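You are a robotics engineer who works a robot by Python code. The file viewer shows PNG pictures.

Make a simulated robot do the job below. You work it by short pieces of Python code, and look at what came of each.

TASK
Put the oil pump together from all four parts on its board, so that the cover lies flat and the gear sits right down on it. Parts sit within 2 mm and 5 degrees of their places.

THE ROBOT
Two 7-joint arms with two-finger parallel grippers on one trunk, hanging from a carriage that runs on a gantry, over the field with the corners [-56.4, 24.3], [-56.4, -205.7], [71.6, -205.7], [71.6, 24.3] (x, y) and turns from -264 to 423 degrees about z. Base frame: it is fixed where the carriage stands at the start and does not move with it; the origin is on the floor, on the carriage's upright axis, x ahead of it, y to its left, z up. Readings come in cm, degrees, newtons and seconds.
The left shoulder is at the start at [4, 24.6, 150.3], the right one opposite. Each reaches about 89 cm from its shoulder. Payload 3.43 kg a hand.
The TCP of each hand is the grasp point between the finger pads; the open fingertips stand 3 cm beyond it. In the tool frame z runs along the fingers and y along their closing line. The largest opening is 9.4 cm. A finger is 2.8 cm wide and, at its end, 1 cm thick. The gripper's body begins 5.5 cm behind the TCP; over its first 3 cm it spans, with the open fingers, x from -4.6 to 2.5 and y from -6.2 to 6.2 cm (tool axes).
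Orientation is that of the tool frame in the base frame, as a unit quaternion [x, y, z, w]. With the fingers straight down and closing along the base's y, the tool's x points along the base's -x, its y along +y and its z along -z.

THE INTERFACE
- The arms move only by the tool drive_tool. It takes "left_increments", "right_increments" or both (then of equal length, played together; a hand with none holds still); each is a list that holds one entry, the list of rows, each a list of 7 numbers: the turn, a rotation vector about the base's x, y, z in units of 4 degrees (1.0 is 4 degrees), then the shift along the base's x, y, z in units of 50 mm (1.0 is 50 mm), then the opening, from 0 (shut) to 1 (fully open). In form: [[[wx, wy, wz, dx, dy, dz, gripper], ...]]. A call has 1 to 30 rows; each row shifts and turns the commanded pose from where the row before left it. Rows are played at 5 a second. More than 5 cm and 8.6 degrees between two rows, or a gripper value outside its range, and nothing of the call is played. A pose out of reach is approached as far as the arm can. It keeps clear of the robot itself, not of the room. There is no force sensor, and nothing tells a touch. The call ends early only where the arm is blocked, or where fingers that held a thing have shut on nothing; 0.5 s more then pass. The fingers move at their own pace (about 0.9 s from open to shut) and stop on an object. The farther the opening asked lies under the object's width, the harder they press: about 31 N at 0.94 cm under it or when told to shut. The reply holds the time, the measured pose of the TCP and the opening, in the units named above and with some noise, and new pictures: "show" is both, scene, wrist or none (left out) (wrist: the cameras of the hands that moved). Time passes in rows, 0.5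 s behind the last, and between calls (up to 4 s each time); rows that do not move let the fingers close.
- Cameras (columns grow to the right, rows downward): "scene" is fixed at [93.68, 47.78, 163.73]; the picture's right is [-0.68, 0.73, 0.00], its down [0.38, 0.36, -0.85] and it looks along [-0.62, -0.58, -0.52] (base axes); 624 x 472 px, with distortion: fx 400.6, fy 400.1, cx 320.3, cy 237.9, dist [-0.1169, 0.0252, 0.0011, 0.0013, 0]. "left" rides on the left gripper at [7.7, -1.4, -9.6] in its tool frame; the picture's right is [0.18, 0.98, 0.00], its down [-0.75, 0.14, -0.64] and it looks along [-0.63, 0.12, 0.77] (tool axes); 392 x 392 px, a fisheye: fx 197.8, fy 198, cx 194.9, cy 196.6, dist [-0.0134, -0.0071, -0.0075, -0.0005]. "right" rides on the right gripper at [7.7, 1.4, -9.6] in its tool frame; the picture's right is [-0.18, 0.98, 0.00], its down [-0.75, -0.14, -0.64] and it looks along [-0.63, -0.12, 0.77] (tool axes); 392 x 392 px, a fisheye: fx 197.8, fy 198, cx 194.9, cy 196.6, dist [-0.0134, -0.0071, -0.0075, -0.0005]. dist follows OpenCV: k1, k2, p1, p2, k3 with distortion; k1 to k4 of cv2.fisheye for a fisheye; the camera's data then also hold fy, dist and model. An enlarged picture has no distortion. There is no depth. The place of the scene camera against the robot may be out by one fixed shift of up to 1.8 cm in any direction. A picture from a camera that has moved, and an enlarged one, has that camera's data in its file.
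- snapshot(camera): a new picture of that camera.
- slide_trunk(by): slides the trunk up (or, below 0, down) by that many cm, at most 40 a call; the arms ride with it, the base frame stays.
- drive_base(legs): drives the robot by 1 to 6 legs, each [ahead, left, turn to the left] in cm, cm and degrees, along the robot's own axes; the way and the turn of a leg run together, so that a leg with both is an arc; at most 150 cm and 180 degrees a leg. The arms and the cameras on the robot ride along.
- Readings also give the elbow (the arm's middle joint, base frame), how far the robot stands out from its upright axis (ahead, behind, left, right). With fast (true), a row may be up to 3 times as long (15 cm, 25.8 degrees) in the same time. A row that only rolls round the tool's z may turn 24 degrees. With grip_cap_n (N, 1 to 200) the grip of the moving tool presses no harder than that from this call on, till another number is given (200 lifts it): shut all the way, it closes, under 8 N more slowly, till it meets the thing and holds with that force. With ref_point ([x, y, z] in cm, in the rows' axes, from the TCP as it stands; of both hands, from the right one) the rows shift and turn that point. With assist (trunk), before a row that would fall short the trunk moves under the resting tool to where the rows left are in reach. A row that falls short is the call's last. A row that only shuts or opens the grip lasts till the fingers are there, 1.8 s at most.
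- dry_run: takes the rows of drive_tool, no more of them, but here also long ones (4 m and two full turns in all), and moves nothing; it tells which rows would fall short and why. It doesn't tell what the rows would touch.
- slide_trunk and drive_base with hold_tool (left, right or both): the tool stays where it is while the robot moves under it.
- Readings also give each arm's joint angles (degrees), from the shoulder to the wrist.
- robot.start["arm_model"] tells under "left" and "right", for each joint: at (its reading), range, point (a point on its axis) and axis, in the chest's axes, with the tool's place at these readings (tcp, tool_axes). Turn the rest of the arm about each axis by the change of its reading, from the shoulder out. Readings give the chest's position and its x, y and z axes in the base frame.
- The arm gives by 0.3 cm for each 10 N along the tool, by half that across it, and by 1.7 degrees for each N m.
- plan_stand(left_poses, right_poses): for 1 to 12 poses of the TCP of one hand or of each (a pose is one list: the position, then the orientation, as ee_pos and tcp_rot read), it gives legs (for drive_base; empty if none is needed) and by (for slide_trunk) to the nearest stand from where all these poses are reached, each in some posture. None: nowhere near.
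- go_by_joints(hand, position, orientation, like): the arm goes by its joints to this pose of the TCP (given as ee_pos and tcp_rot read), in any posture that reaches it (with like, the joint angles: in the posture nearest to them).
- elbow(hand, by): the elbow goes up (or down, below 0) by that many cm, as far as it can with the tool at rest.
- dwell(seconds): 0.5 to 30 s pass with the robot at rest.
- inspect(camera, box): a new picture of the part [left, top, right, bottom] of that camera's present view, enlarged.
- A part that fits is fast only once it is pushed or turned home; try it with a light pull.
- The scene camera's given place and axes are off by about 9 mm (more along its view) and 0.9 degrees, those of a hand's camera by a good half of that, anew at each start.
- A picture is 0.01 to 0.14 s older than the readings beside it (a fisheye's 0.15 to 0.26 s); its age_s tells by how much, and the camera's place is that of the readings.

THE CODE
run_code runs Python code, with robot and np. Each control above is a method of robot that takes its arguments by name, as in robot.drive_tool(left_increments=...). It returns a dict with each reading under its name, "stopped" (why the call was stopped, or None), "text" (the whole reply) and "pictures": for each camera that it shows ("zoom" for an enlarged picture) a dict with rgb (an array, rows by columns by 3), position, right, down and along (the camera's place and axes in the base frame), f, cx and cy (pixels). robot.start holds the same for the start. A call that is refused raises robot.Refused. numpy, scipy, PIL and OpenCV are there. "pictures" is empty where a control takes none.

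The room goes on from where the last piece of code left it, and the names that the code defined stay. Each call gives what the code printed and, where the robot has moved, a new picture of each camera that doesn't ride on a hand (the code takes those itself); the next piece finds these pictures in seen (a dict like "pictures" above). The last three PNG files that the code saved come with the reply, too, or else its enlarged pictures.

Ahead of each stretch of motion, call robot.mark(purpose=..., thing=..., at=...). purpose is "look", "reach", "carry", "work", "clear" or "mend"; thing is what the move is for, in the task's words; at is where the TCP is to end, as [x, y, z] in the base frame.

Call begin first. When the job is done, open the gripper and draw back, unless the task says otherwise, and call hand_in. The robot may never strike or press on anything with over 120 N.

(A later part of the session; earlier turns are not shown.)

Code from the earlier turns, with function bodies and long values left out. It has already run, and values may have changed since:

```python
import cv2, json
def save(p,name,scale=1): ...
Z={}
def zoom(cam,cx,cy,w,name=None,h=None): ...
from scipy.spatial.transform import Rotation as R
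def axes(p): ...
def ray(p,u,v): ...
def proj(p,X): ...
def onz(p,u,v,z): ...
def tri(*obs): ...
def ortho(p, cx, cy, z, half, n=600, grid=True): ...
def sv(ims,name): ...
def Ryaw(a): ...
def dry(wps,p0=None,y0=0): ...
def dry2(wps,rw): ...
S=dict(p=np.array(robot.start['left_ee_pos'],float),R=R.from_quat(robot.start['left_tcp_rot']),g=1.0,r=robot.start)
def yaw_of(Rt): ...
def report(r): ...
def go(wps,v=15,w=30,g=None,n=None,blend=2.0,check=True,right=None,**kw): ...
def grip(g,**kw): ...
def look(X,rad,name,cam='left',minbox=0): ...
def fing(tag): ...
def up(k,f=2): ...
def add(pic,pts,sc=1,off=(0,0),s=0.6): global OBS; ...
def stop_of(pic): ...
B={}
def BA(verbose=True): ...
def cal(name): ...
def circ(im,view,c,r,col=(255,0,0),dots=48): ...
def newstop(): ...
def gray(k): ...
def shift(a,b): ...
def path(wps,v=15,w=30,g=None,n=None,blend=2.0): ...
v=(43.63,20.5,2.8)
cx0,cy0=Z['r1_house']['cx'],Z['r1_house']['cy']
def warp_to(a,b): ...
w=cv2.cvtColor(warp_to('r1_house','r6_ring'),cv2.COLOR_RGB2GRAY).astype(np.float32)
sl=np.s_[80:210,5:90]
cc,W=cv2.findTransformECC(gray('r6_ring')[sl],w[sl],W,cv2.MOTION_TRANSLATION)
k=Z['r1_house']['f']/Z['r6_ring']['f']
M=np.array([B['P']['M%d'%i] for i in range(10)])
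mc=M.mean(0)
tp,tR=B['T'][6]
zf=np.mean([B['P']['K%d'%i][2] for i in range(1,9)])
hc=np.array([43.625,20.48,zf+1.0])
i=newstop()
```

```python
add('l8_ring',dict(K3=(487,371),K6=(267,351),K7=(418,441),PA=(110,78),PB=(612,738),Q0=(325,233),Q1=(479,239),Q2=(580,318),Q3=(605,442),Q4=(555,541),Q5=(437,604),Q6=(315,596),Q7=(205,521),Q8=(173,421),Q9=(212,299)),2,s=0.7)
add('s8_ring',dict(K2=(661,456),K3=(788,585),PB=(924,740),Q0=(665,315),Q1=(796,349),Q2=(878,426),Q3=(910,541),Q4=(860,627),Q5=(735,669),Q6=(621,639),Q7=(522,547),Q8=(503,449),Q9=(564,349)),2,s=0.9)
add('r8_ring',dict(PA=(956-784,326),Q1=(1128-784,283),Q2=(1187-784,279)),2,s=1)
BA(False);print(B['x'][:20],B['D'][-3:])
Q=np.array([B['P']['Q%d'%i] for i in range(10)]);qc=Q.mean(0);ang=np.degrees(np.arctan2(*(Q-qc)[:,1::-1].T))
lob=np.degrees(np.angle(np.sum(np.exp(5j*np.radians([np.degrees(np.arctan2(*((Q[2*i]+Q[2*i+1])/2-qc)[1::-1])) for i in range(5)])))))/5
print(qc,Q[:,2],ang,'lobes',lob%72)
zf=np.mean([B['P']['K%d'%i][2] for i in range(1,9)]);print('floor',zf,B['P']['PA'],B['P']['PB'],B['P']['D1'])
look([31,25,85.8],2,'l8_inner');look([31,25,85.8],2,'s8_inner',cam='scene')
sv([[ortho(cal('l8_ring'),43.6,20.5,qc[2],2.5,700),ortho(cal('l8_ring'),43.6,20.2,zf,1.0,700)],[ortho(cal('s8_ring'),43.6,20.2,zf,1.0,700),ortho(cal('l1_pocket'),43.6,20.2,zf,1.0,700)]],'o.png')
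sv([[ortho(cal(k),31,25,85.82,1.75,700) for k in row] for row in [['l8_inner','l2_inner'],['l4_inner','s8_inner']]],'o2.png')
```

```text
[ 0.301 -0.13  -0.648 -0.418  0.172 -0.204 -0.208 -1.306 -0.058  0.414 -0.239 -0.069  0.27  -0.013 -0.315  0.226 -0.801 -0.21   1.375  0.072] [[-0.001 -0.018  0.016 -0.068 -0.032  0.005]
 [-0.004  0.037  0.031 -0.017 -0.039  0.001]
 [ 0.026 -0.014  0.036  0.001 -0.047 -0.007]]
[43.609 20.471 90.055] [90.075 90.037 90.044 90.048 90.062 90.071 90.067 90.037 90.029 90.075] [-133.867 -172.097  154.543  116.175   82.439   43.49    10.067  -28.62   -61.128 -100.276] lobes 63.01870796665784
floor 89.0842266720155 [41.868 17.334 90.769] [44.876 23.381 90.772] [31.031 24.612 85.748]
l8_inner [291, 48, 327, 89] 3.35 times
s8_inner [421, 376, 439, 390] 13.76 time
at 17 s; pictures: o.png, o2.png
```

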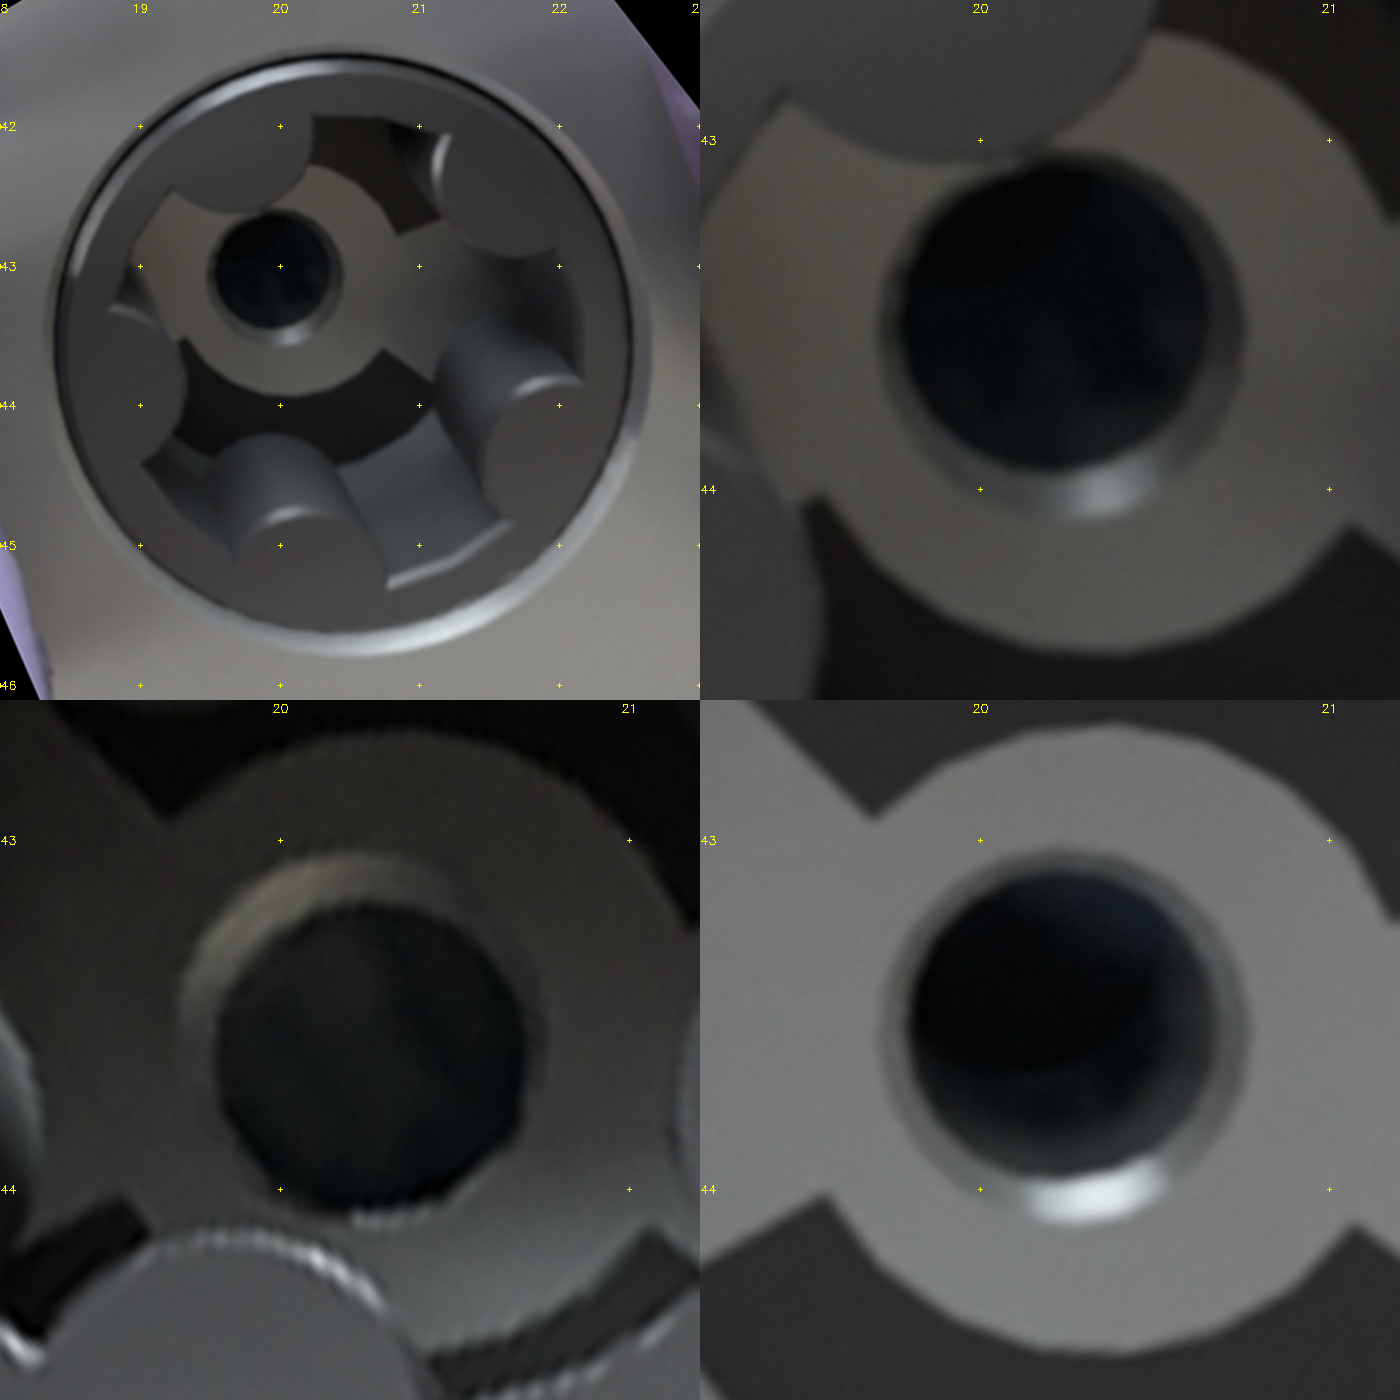

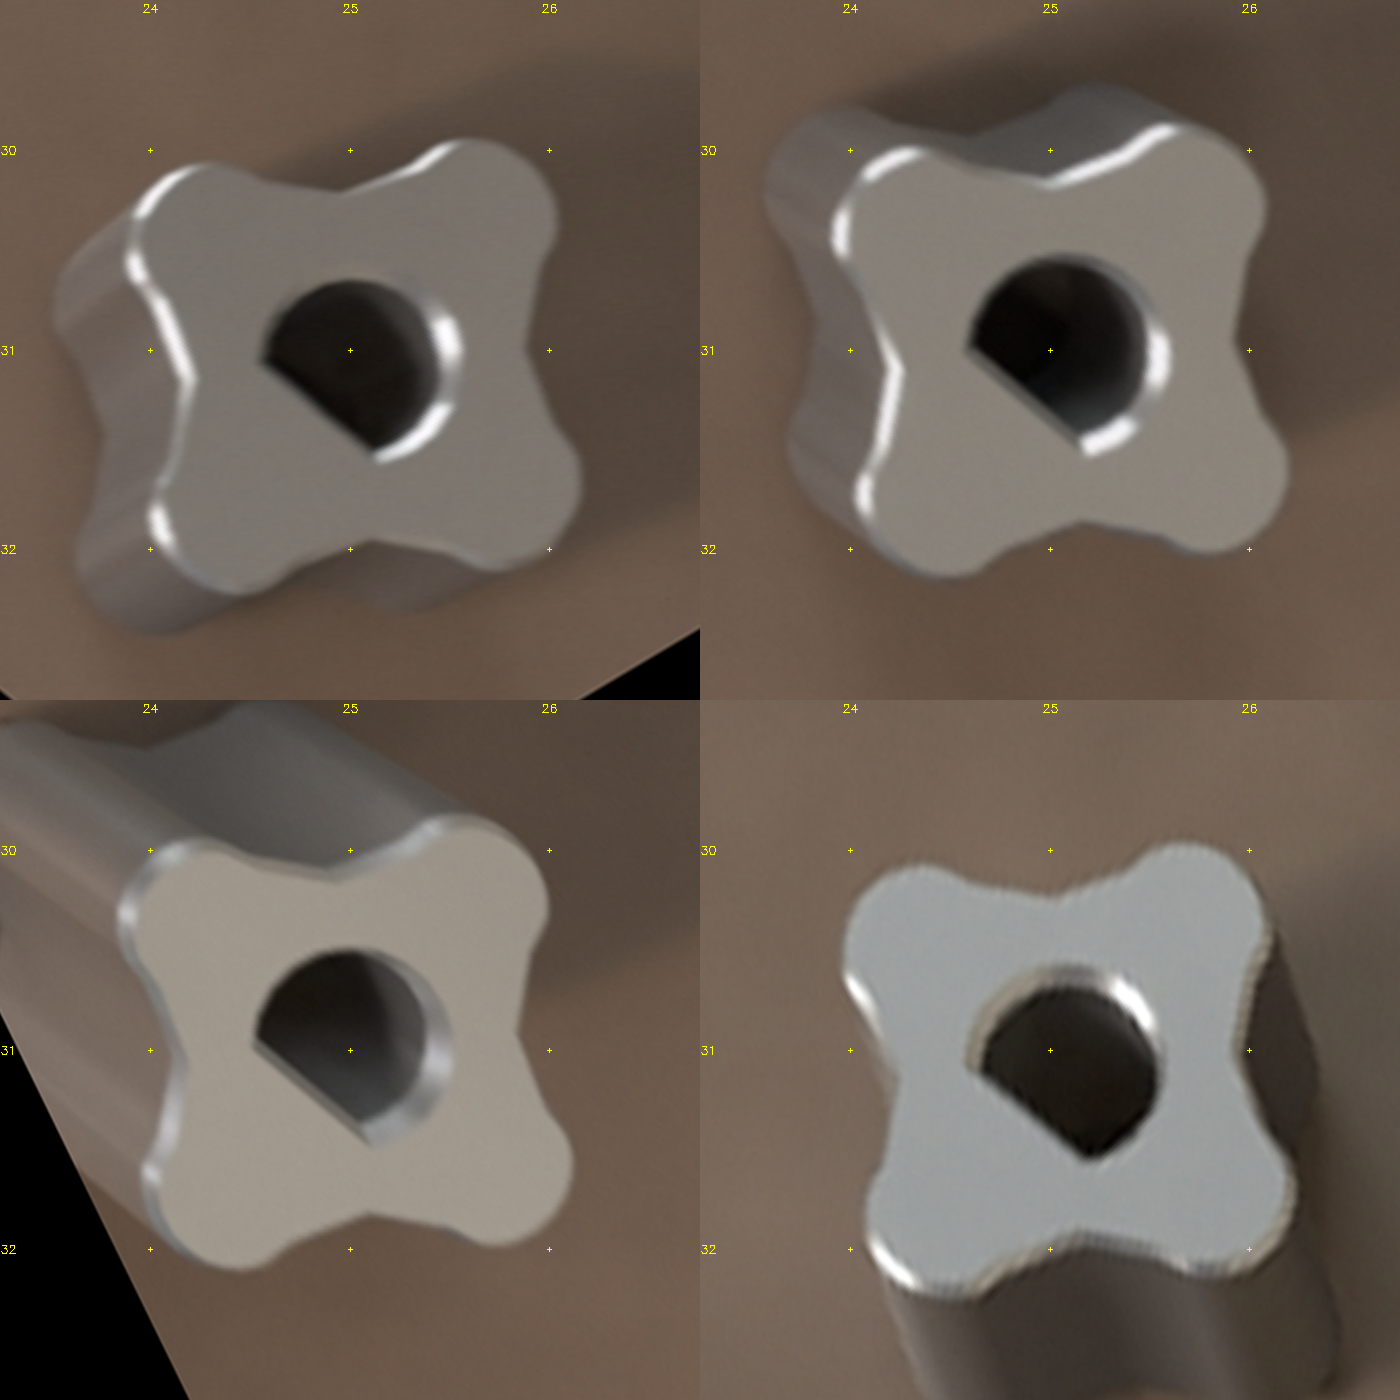

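```python
sh=np.array([43.56,20.24]);ic=np.array([31.03,25.05,85.78])
robot.mark(purpose='reach',thing='inner rotor',at=[31.03,25.05,88.25])
r=go([(43.515,20.445,95.8,20),(32,24.7,95.2,6),(31.03,25.05,90.2,5.7)],v=12,show='wrist')
i=newstop();print(i)
look(ic,2.0,'l9_inner');look(ic+[0,0,1],4,'s9_inner',cam='scene');look([24,31.6,89],3.3,'l9_gear');look(hc,3,'s9_ring',cam='scene');look(hc,3,'r9_ring',cam='right')
sv([ortho(cal(k),31.03,25.05,85.78,1.75,700) for k in ['l9_inner','s9_inner']],'o.png');save(r['pictures']['left'],'left.png',2)
```

```text
stopped None | pos [31.04 24.94 90.42] cmd [31.03 25.05 90.2 ] | ypr [ 5.845 -0.006 -0.114] | w 4.92 | j [57.4, 45.3, -113.9, 98.6, -44.4, -28.5, 142.1] | chest [-0.11, -0.02, 150.37] t 20.3
9
l9_inner [171, 135, 221, 179] 7.39 times
s9_inner [413, 367, 448, 395] 13.76 time
l9_gear [280, 74, 358, 166] 1.98 times
s9_ring [371, 382, 399, 406] 13.76 time
r9_ring [315, 81, 341, 112] 5.34 times
at 20 s; pictures: scene, o.png, left.png
```

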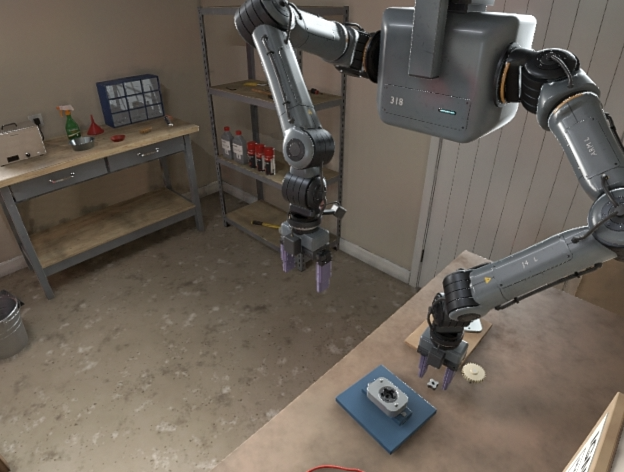

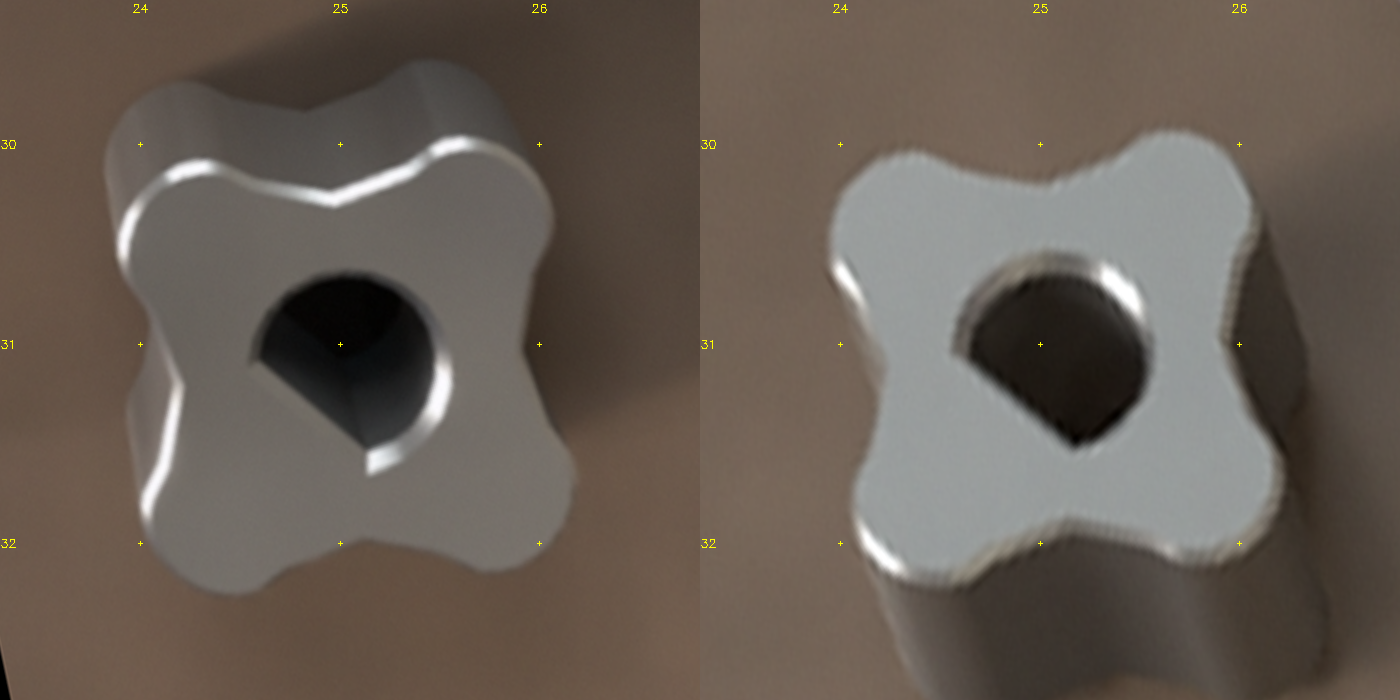

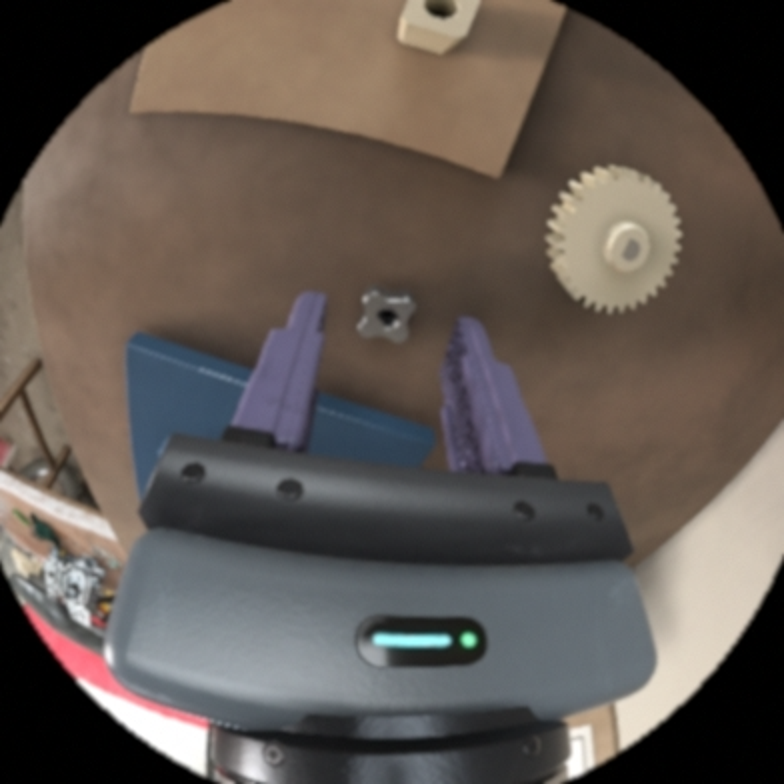

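```python
look([24,31.7,89.3],1.3,'l9_hub')
r=go([(31.09,25.05,88.28,5.7)],v=4,g=0.36)
i=newstop();print(i)
look(ic,2.0,'l10_inner')
a=ortho(cal('l10_inner'),31.03,25.05,85.82,1.75,700)
g=cv2.cvtColor(ortho(cal('l10_inner'),31.07,25.05,85.82,0.7,100,False),cv2.COLOR_RGB2GRAY)
ok=g[42:55,45:60].mean()<0.6*g[:10,:10].mean();print('hole centred',ok)
if ok:
    r=grip(0.0,grip_cap_n=18)
    i=newstop();print(i)
    look(ic,2.0,'l11_inner');look(ic+[0,0,0.5],4,'s11_inner',cam='scene')
    sv([a,ortho(cal('l11_inner'),31.03,25.05,85.82,1.75,700)],'o.png');sv(up('s11_inner'),'o2.png')
else: sv(a,'o.png')
```

```text
l9_hub [311, 106, 342, 144] 5.50 times
stopped None | pos [31.12 24.87 88.2 ] cmd [31.09 25.05 88.28] | ypr [ 5.845  0.114 -0.006] | w 3.4 | j [55.3, 43.5, -113.9, 94.6, -42.2, -27.7, 140.2] | chest [-0.11, -0.03, 150.37] t 21.3
10
l10_inner [171, 145, 226, 192] 6.91 times
hole centred True
stopped None | pos [31.12 24.87 88.21] cmd [31.09 25.05 88.28] | ypr [ 5.845 -0.006 -0.114] | w 2.13 | j [55.3, 43.5, -113.9, 94.6, -42.2, -27.7, 140.2] | chest [-0.11, -0.02, 150.37] t 22.3
11
l11_inner [171, 145, 226, 192] 6.91 times
s11_inner [413, 368, 448, 396] 13.76 time
at 22 s; pictures: scene, o.png, o2.png
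```

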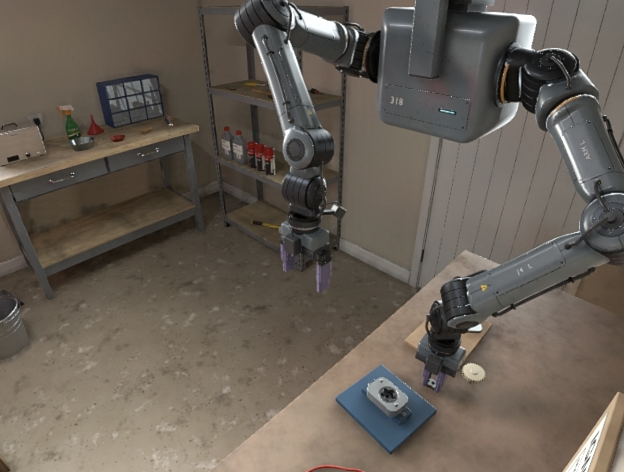

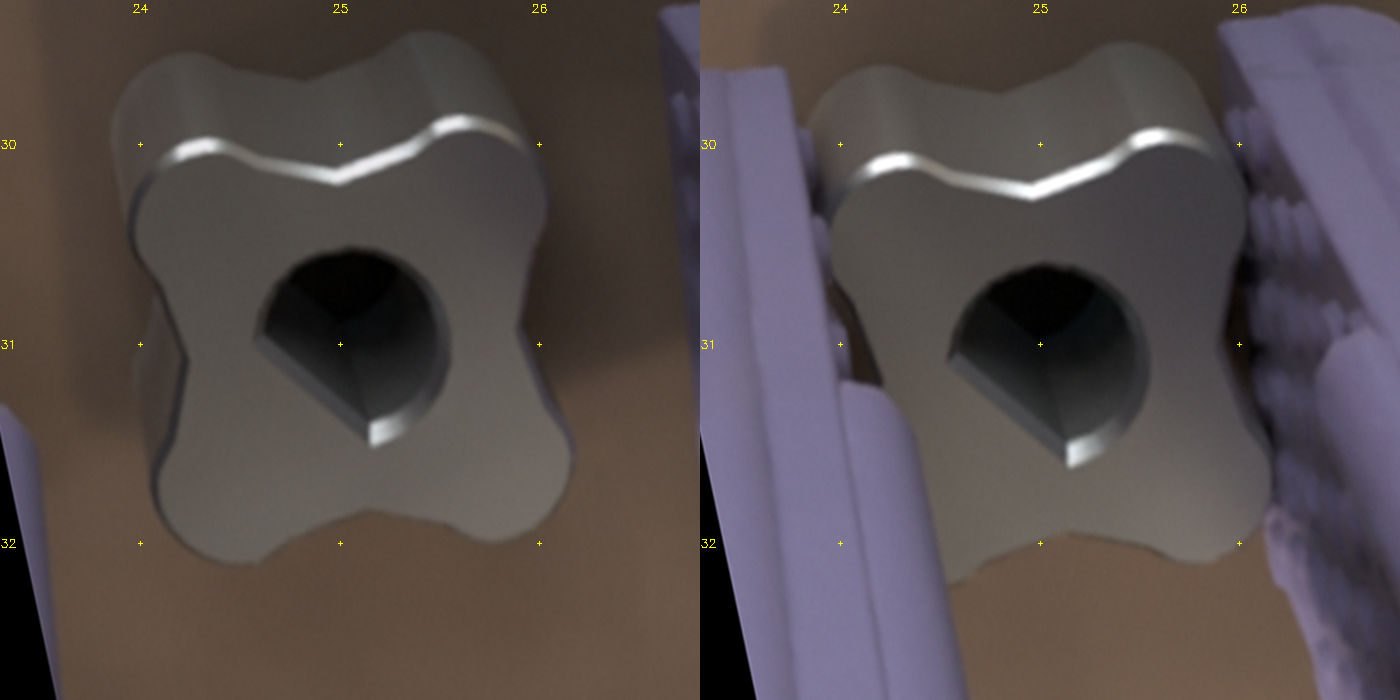

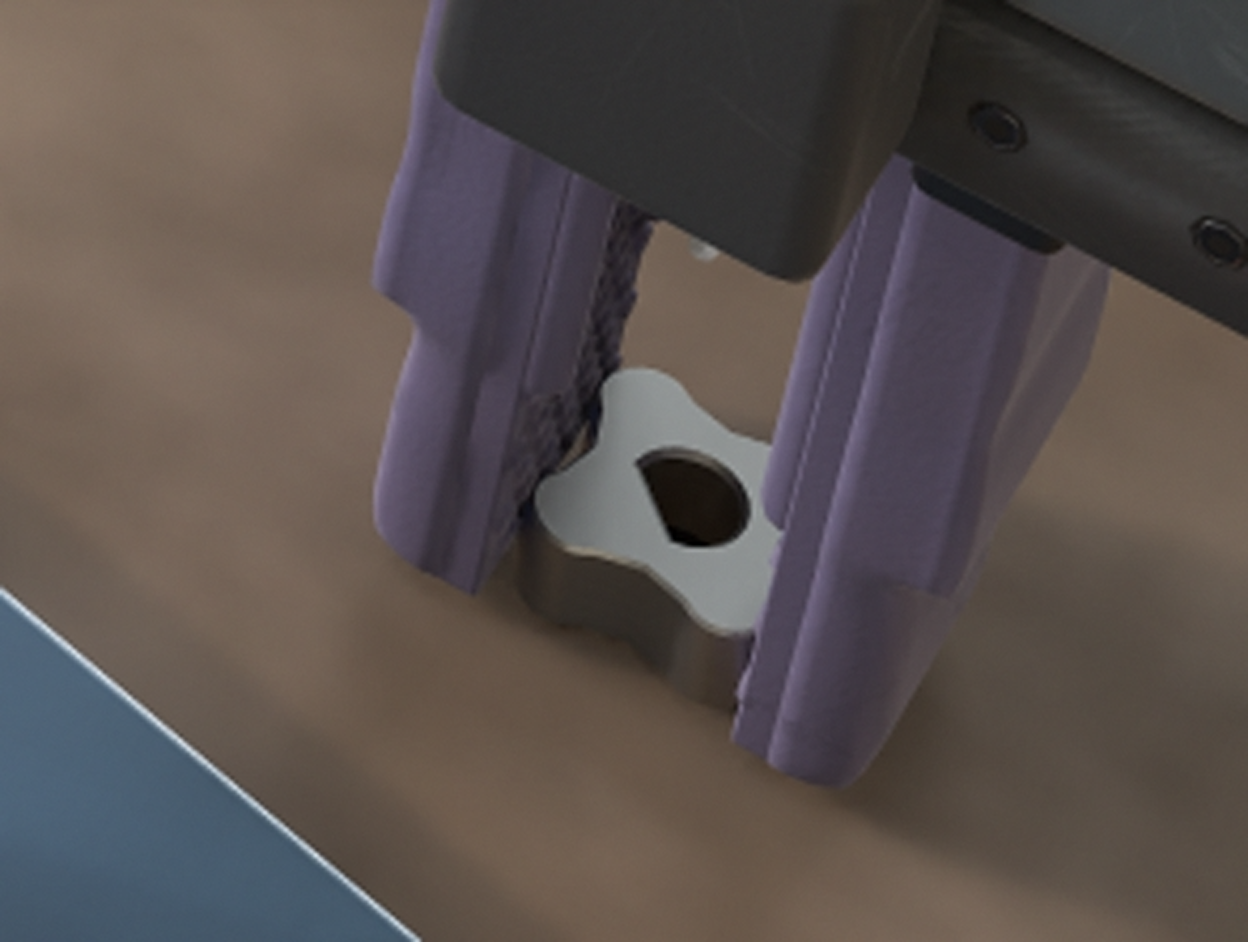

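```python
robot.mark(purpose='carry',thing='inner rotor',at=[43.56,20.24,93.2])
r=go([(31.09,25.05,91,5.7),(35.5,23.4,95.7,8),(43.56,20.24,95.8,13.2),(43.56,20.24,94.15,13.2)],v=11,show='wrist')
if r:
    S['r']=robot.dwell(seconds=0.5)
    i=newstop();print(i)
    look(S['p']-[0,0,2.9],2.8,'l12_inner');look(hc+[0,0,1],4.5,'s12_inner',cam='scene');look(hc+[0,0,1],4,'r12_inner',cam='right')
    look(B['P']['PA'],1,'l12_pa',minbox=40);look(B['P']['PB'],1,'l12_pb',minbox=40)
    sv([[up('l12_inner'),up('r12_inner')],[up('l12_pa'),up('l12_pb')]],'o.png');sv(up('s12_inner'),'o2.png')
```

```text
stopped None | pos [43.68 20.15 94.19] cmd [43.56 20.24 94.15] | ypr [13.326  0.    -0.   ] | w 2.12 | j [63.9, 32.9, -105.8, 82.5, -57.0, -17.8, 150.8] | chest [-0.01, 0.09, 150.34] t 25.0
12
l12_inner [159, 132, 234, 196] 4.96 times
s12_inner [365, 374, 407, 409] 12.57 time
r12_inner [314, 77, 347, 119] 3.96 times
l12_pa [148, 110, 189, 151] 7.39 times
l12_pb [203, 168, 244, 209] 7.39 times
at 26 s; pictures: scene, o.png, o2.png
```

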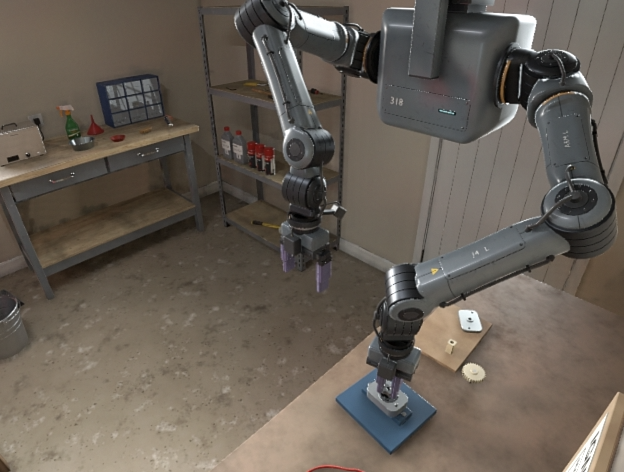

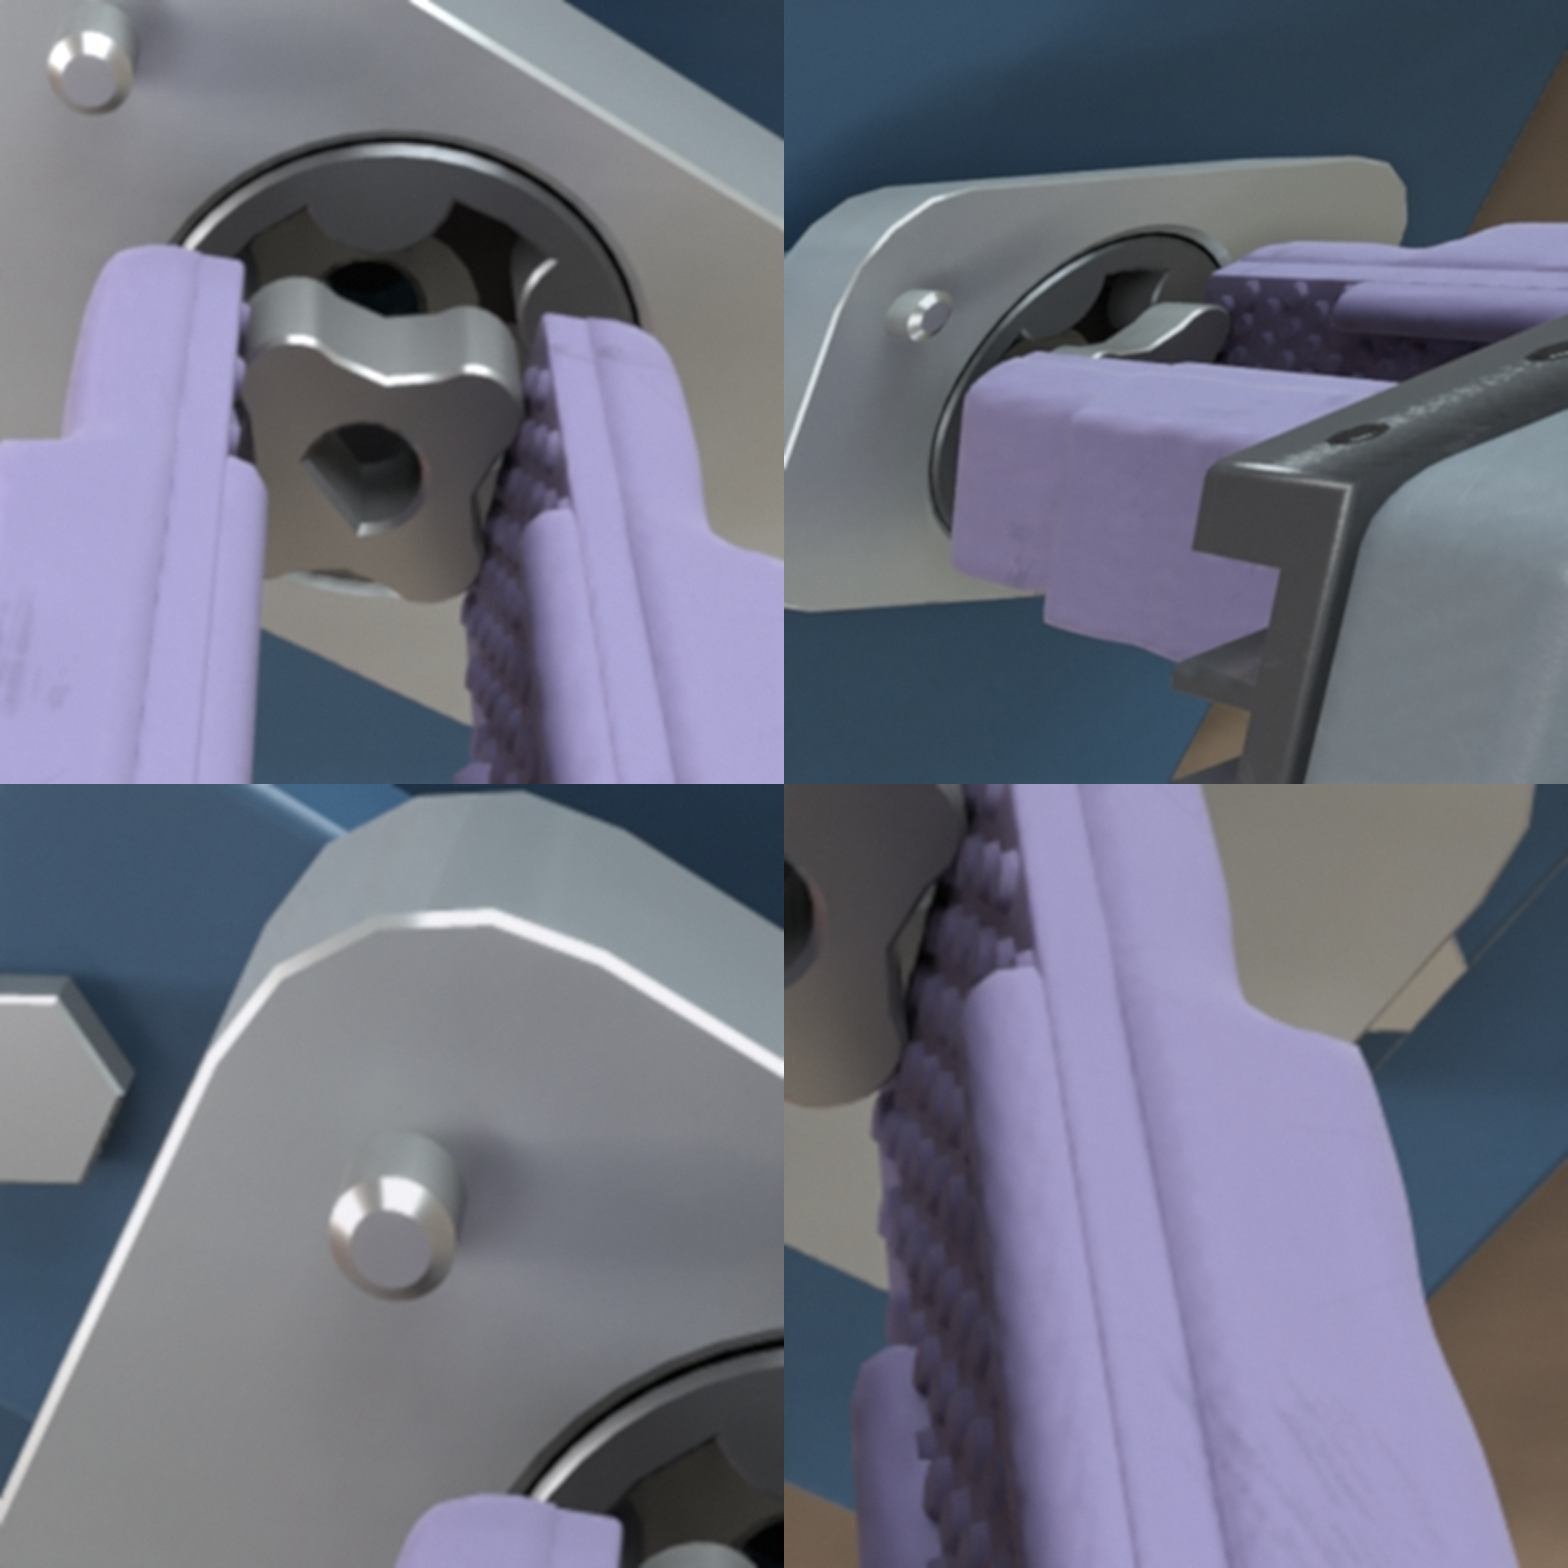

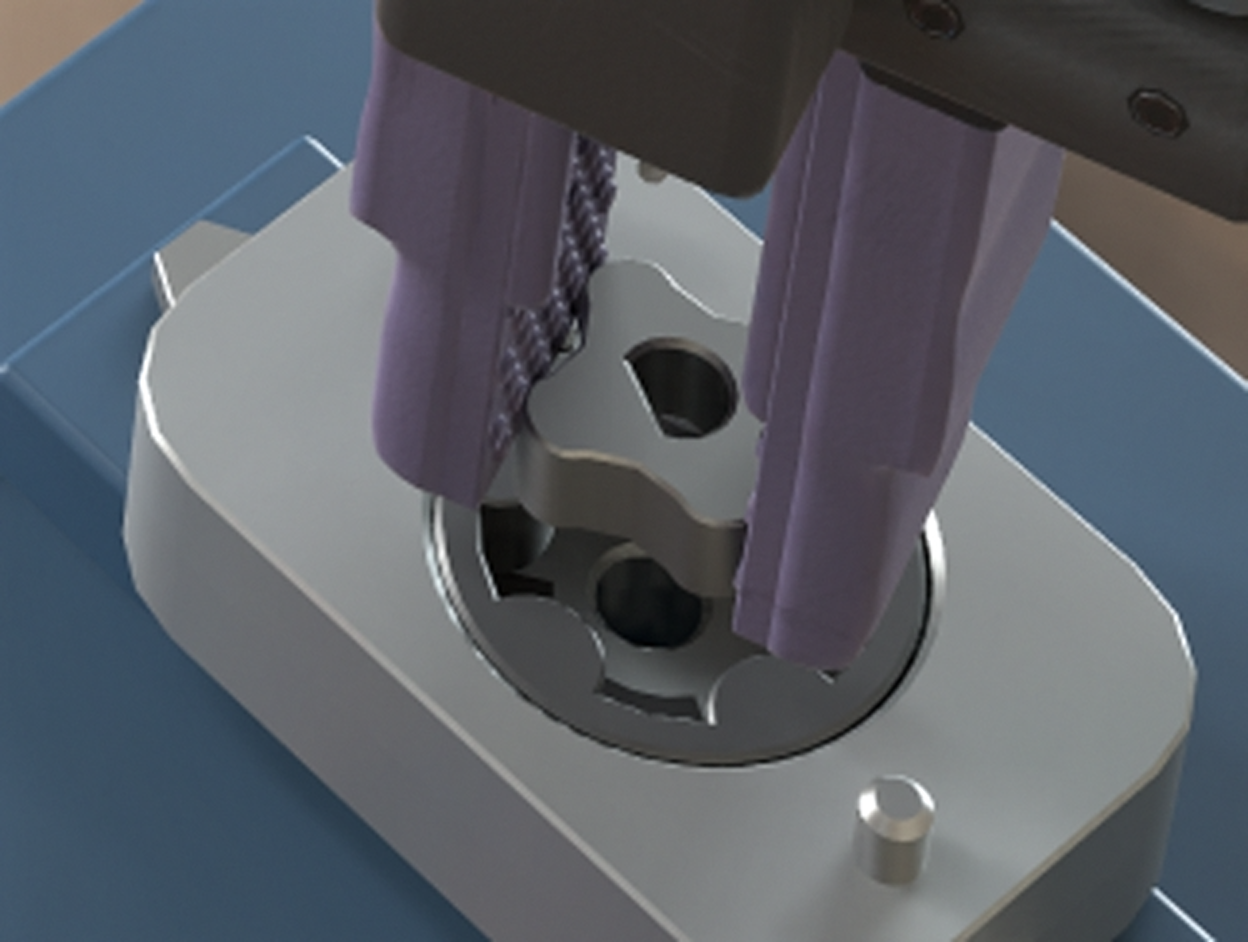

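```python
add('l12_inner',dict(PA=(90,77),Q0=(305,203),Q1=(455,199),Q2=(557,261),E1=(298,459),E2=(357,537),E3=(352,573),E4=(388,386)),2,s=0.8)
add('l12_pa',dict(PA=(391,1250-784),Q0=(716,1433-784)),2,s=0.8)
add('s12_inner',dict(E1=(623,359),E2=(667,440),Q5=(712,725),Q6=(596,693),Q7=(496,600),PB=(899,797)),2,s=1)
add('s12_inner',dict(E3=(645,470),E4=(713,317)),2,s=2)
BA(False);print(B['x'][:20],B['D'][-1:])
E=np.array([B['P']['E%d'%i] for i in range(1,5)]);print(E)
def inner_outline(c,a,n=96,shrink=0):
    # a: direction of the flat's normal (a lobe points that way)
    t=np.linspace(0,2*np.pi,n,endpoint=False);ph=(t+np.pi/4)%(np.pi/2)-np.pi/4
    rc,rl=0.955,0.39-shrink
    d=rl**2-(rc*np.sin(ph))**2;r1=np.where(d>0,rc*np.cos(ph)+np.sqrt(np.maximum(d,0)),0)
    q=np.pi/4-np.abs(ph);r2=(0.86-shrink)/(np.cos(q)-0.28*np.sin(q));r2=np.where(q<np.radians(27),r2,0)
    rr=np.maximum(r1,r2);t=t+np.radians(a)
    P=np.c_[rr*np.cos(t),rr*np.sin(t)]
    t=np.linspace(0,2*np.pi,32,endpoint=False);H=np.c_[np.minimum(0.51*np.cos(t),0.32),0.51*np.sin(t)]@R.from_euler('z',a,degrees=True).as_matrix()[:2,:2].T
    return np.r_[P,H]+np.array(c)[:2]
def dots(im,view,P,col=(255,0,0)):
    cx,cy,half=view;n=im.shape[0];k=(n-1)/(2*half)
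    for x,y in P: cv2.circle(im,(int(round((y-cy+half)*k*16)),int(round((x-cx+half)*k*16))),14,col,-1,cv2.LINE_AA,4)
    return im
ec=(E[2]+E[3])/2;ec[2]=E[:,2].mean();print(ec,(ec-B['T'][12][0])@B['T'][12][1])
v=(43.6,20.4,2.2)
sv([[dots(ortho(cal(k),*v[:2],ec[2],v[2],700),v,inner_outline(ec,-31.8,shrink=0.02)) for k in ['l12_inner','s12_inner']],
    [dots(ortho(cal(k),*v[:2],qc[2],v[2],700),v,inner_outline(sh,-31.8)) for k in ['l8_ring','s9_ring']]],'o.png')
print(np.mean([B['P']['Q%d'%i] for i in range(10)],0),qc)
```

```text
[ 0.298 -0.132 -0.648 -0.421  0.183 -0.213 -0.218 -1.343 -0.085  0.44  -0.222 -0.068  0.273 -0.017 -0.313  0.239 -0.759 -0.217  1.374  0.072] [[ 0.044 -0.014 -0.001 -0.036 -0.026  0.062]]
[[43.582 19.69  91.725]
 [44.028 20.39  91.747]
 [44.364 20.471 91.75 ]
 [42.726 20.04  91.754]]
[43.545 20.255 91.744] [0.051 0.043 2.405]
[43.592 20.476 90.051] [43.609 20.471 90.055]
at 26 s; pictures: o.png
```

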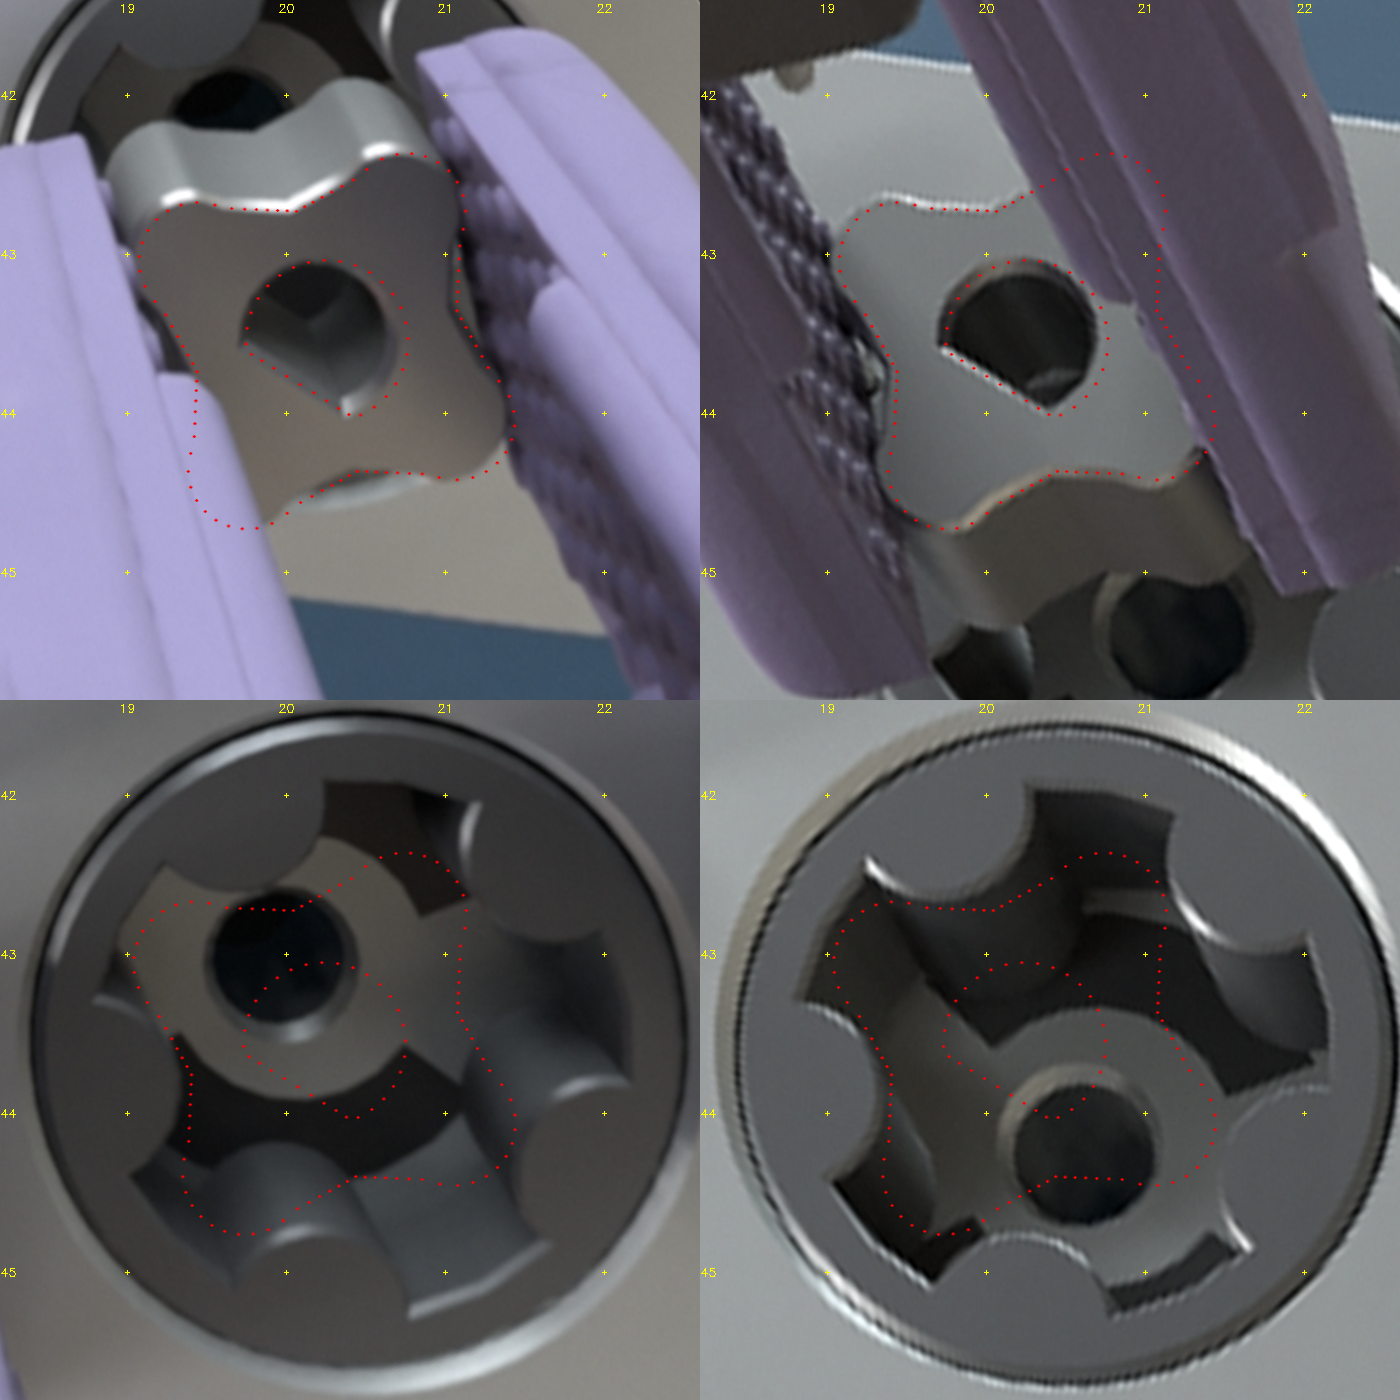

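```python
r=go([(43.57,20.265,93.17,13.2)],v=1.3,show='wrist')
i=newstop();print(i)
look(S['p']-[0,0,2.9],2.8,'l13_inner');look(hc+[0,0,0.5],4.5,'s13_inner',cam='scene');look(hc+[0,0,0.5],4,'r13_inner',cam='right')
sv([up('l13_inner'),up('r13_inner')],'o.png');sv(up('s13_inner'),'o2.png')
sv([dots(ortho(cal(k),*v[:2],ec[2]-0.98,v[2],700),v,inner_outline([43.545,20.245],-31.8,shrink=0.02)) for k in ['l13_inner','s13_inner']],'o3.png')
```

```text
stopped None | pos [43.62 20.31 93.18] cmd [43.57  20.265 93.17 ] | ypr [13.326  0.    -0.   ] | w 2.12 | j [62.9, 32.3, -106.0, 81.0, -55.9, -17.8, 149.8] | chest [-0.01, 0.09, 150.34] t 27.0
13
l13_inner [156, 133, 232, 198] 4.90 times
s13_inner [364, 376, 406, 411] 12.54 time
r13_inner [312, 76, 346, 118] 3.92 times
at 27 s; pictures: scene, o.png, o2.png, o3.png
```

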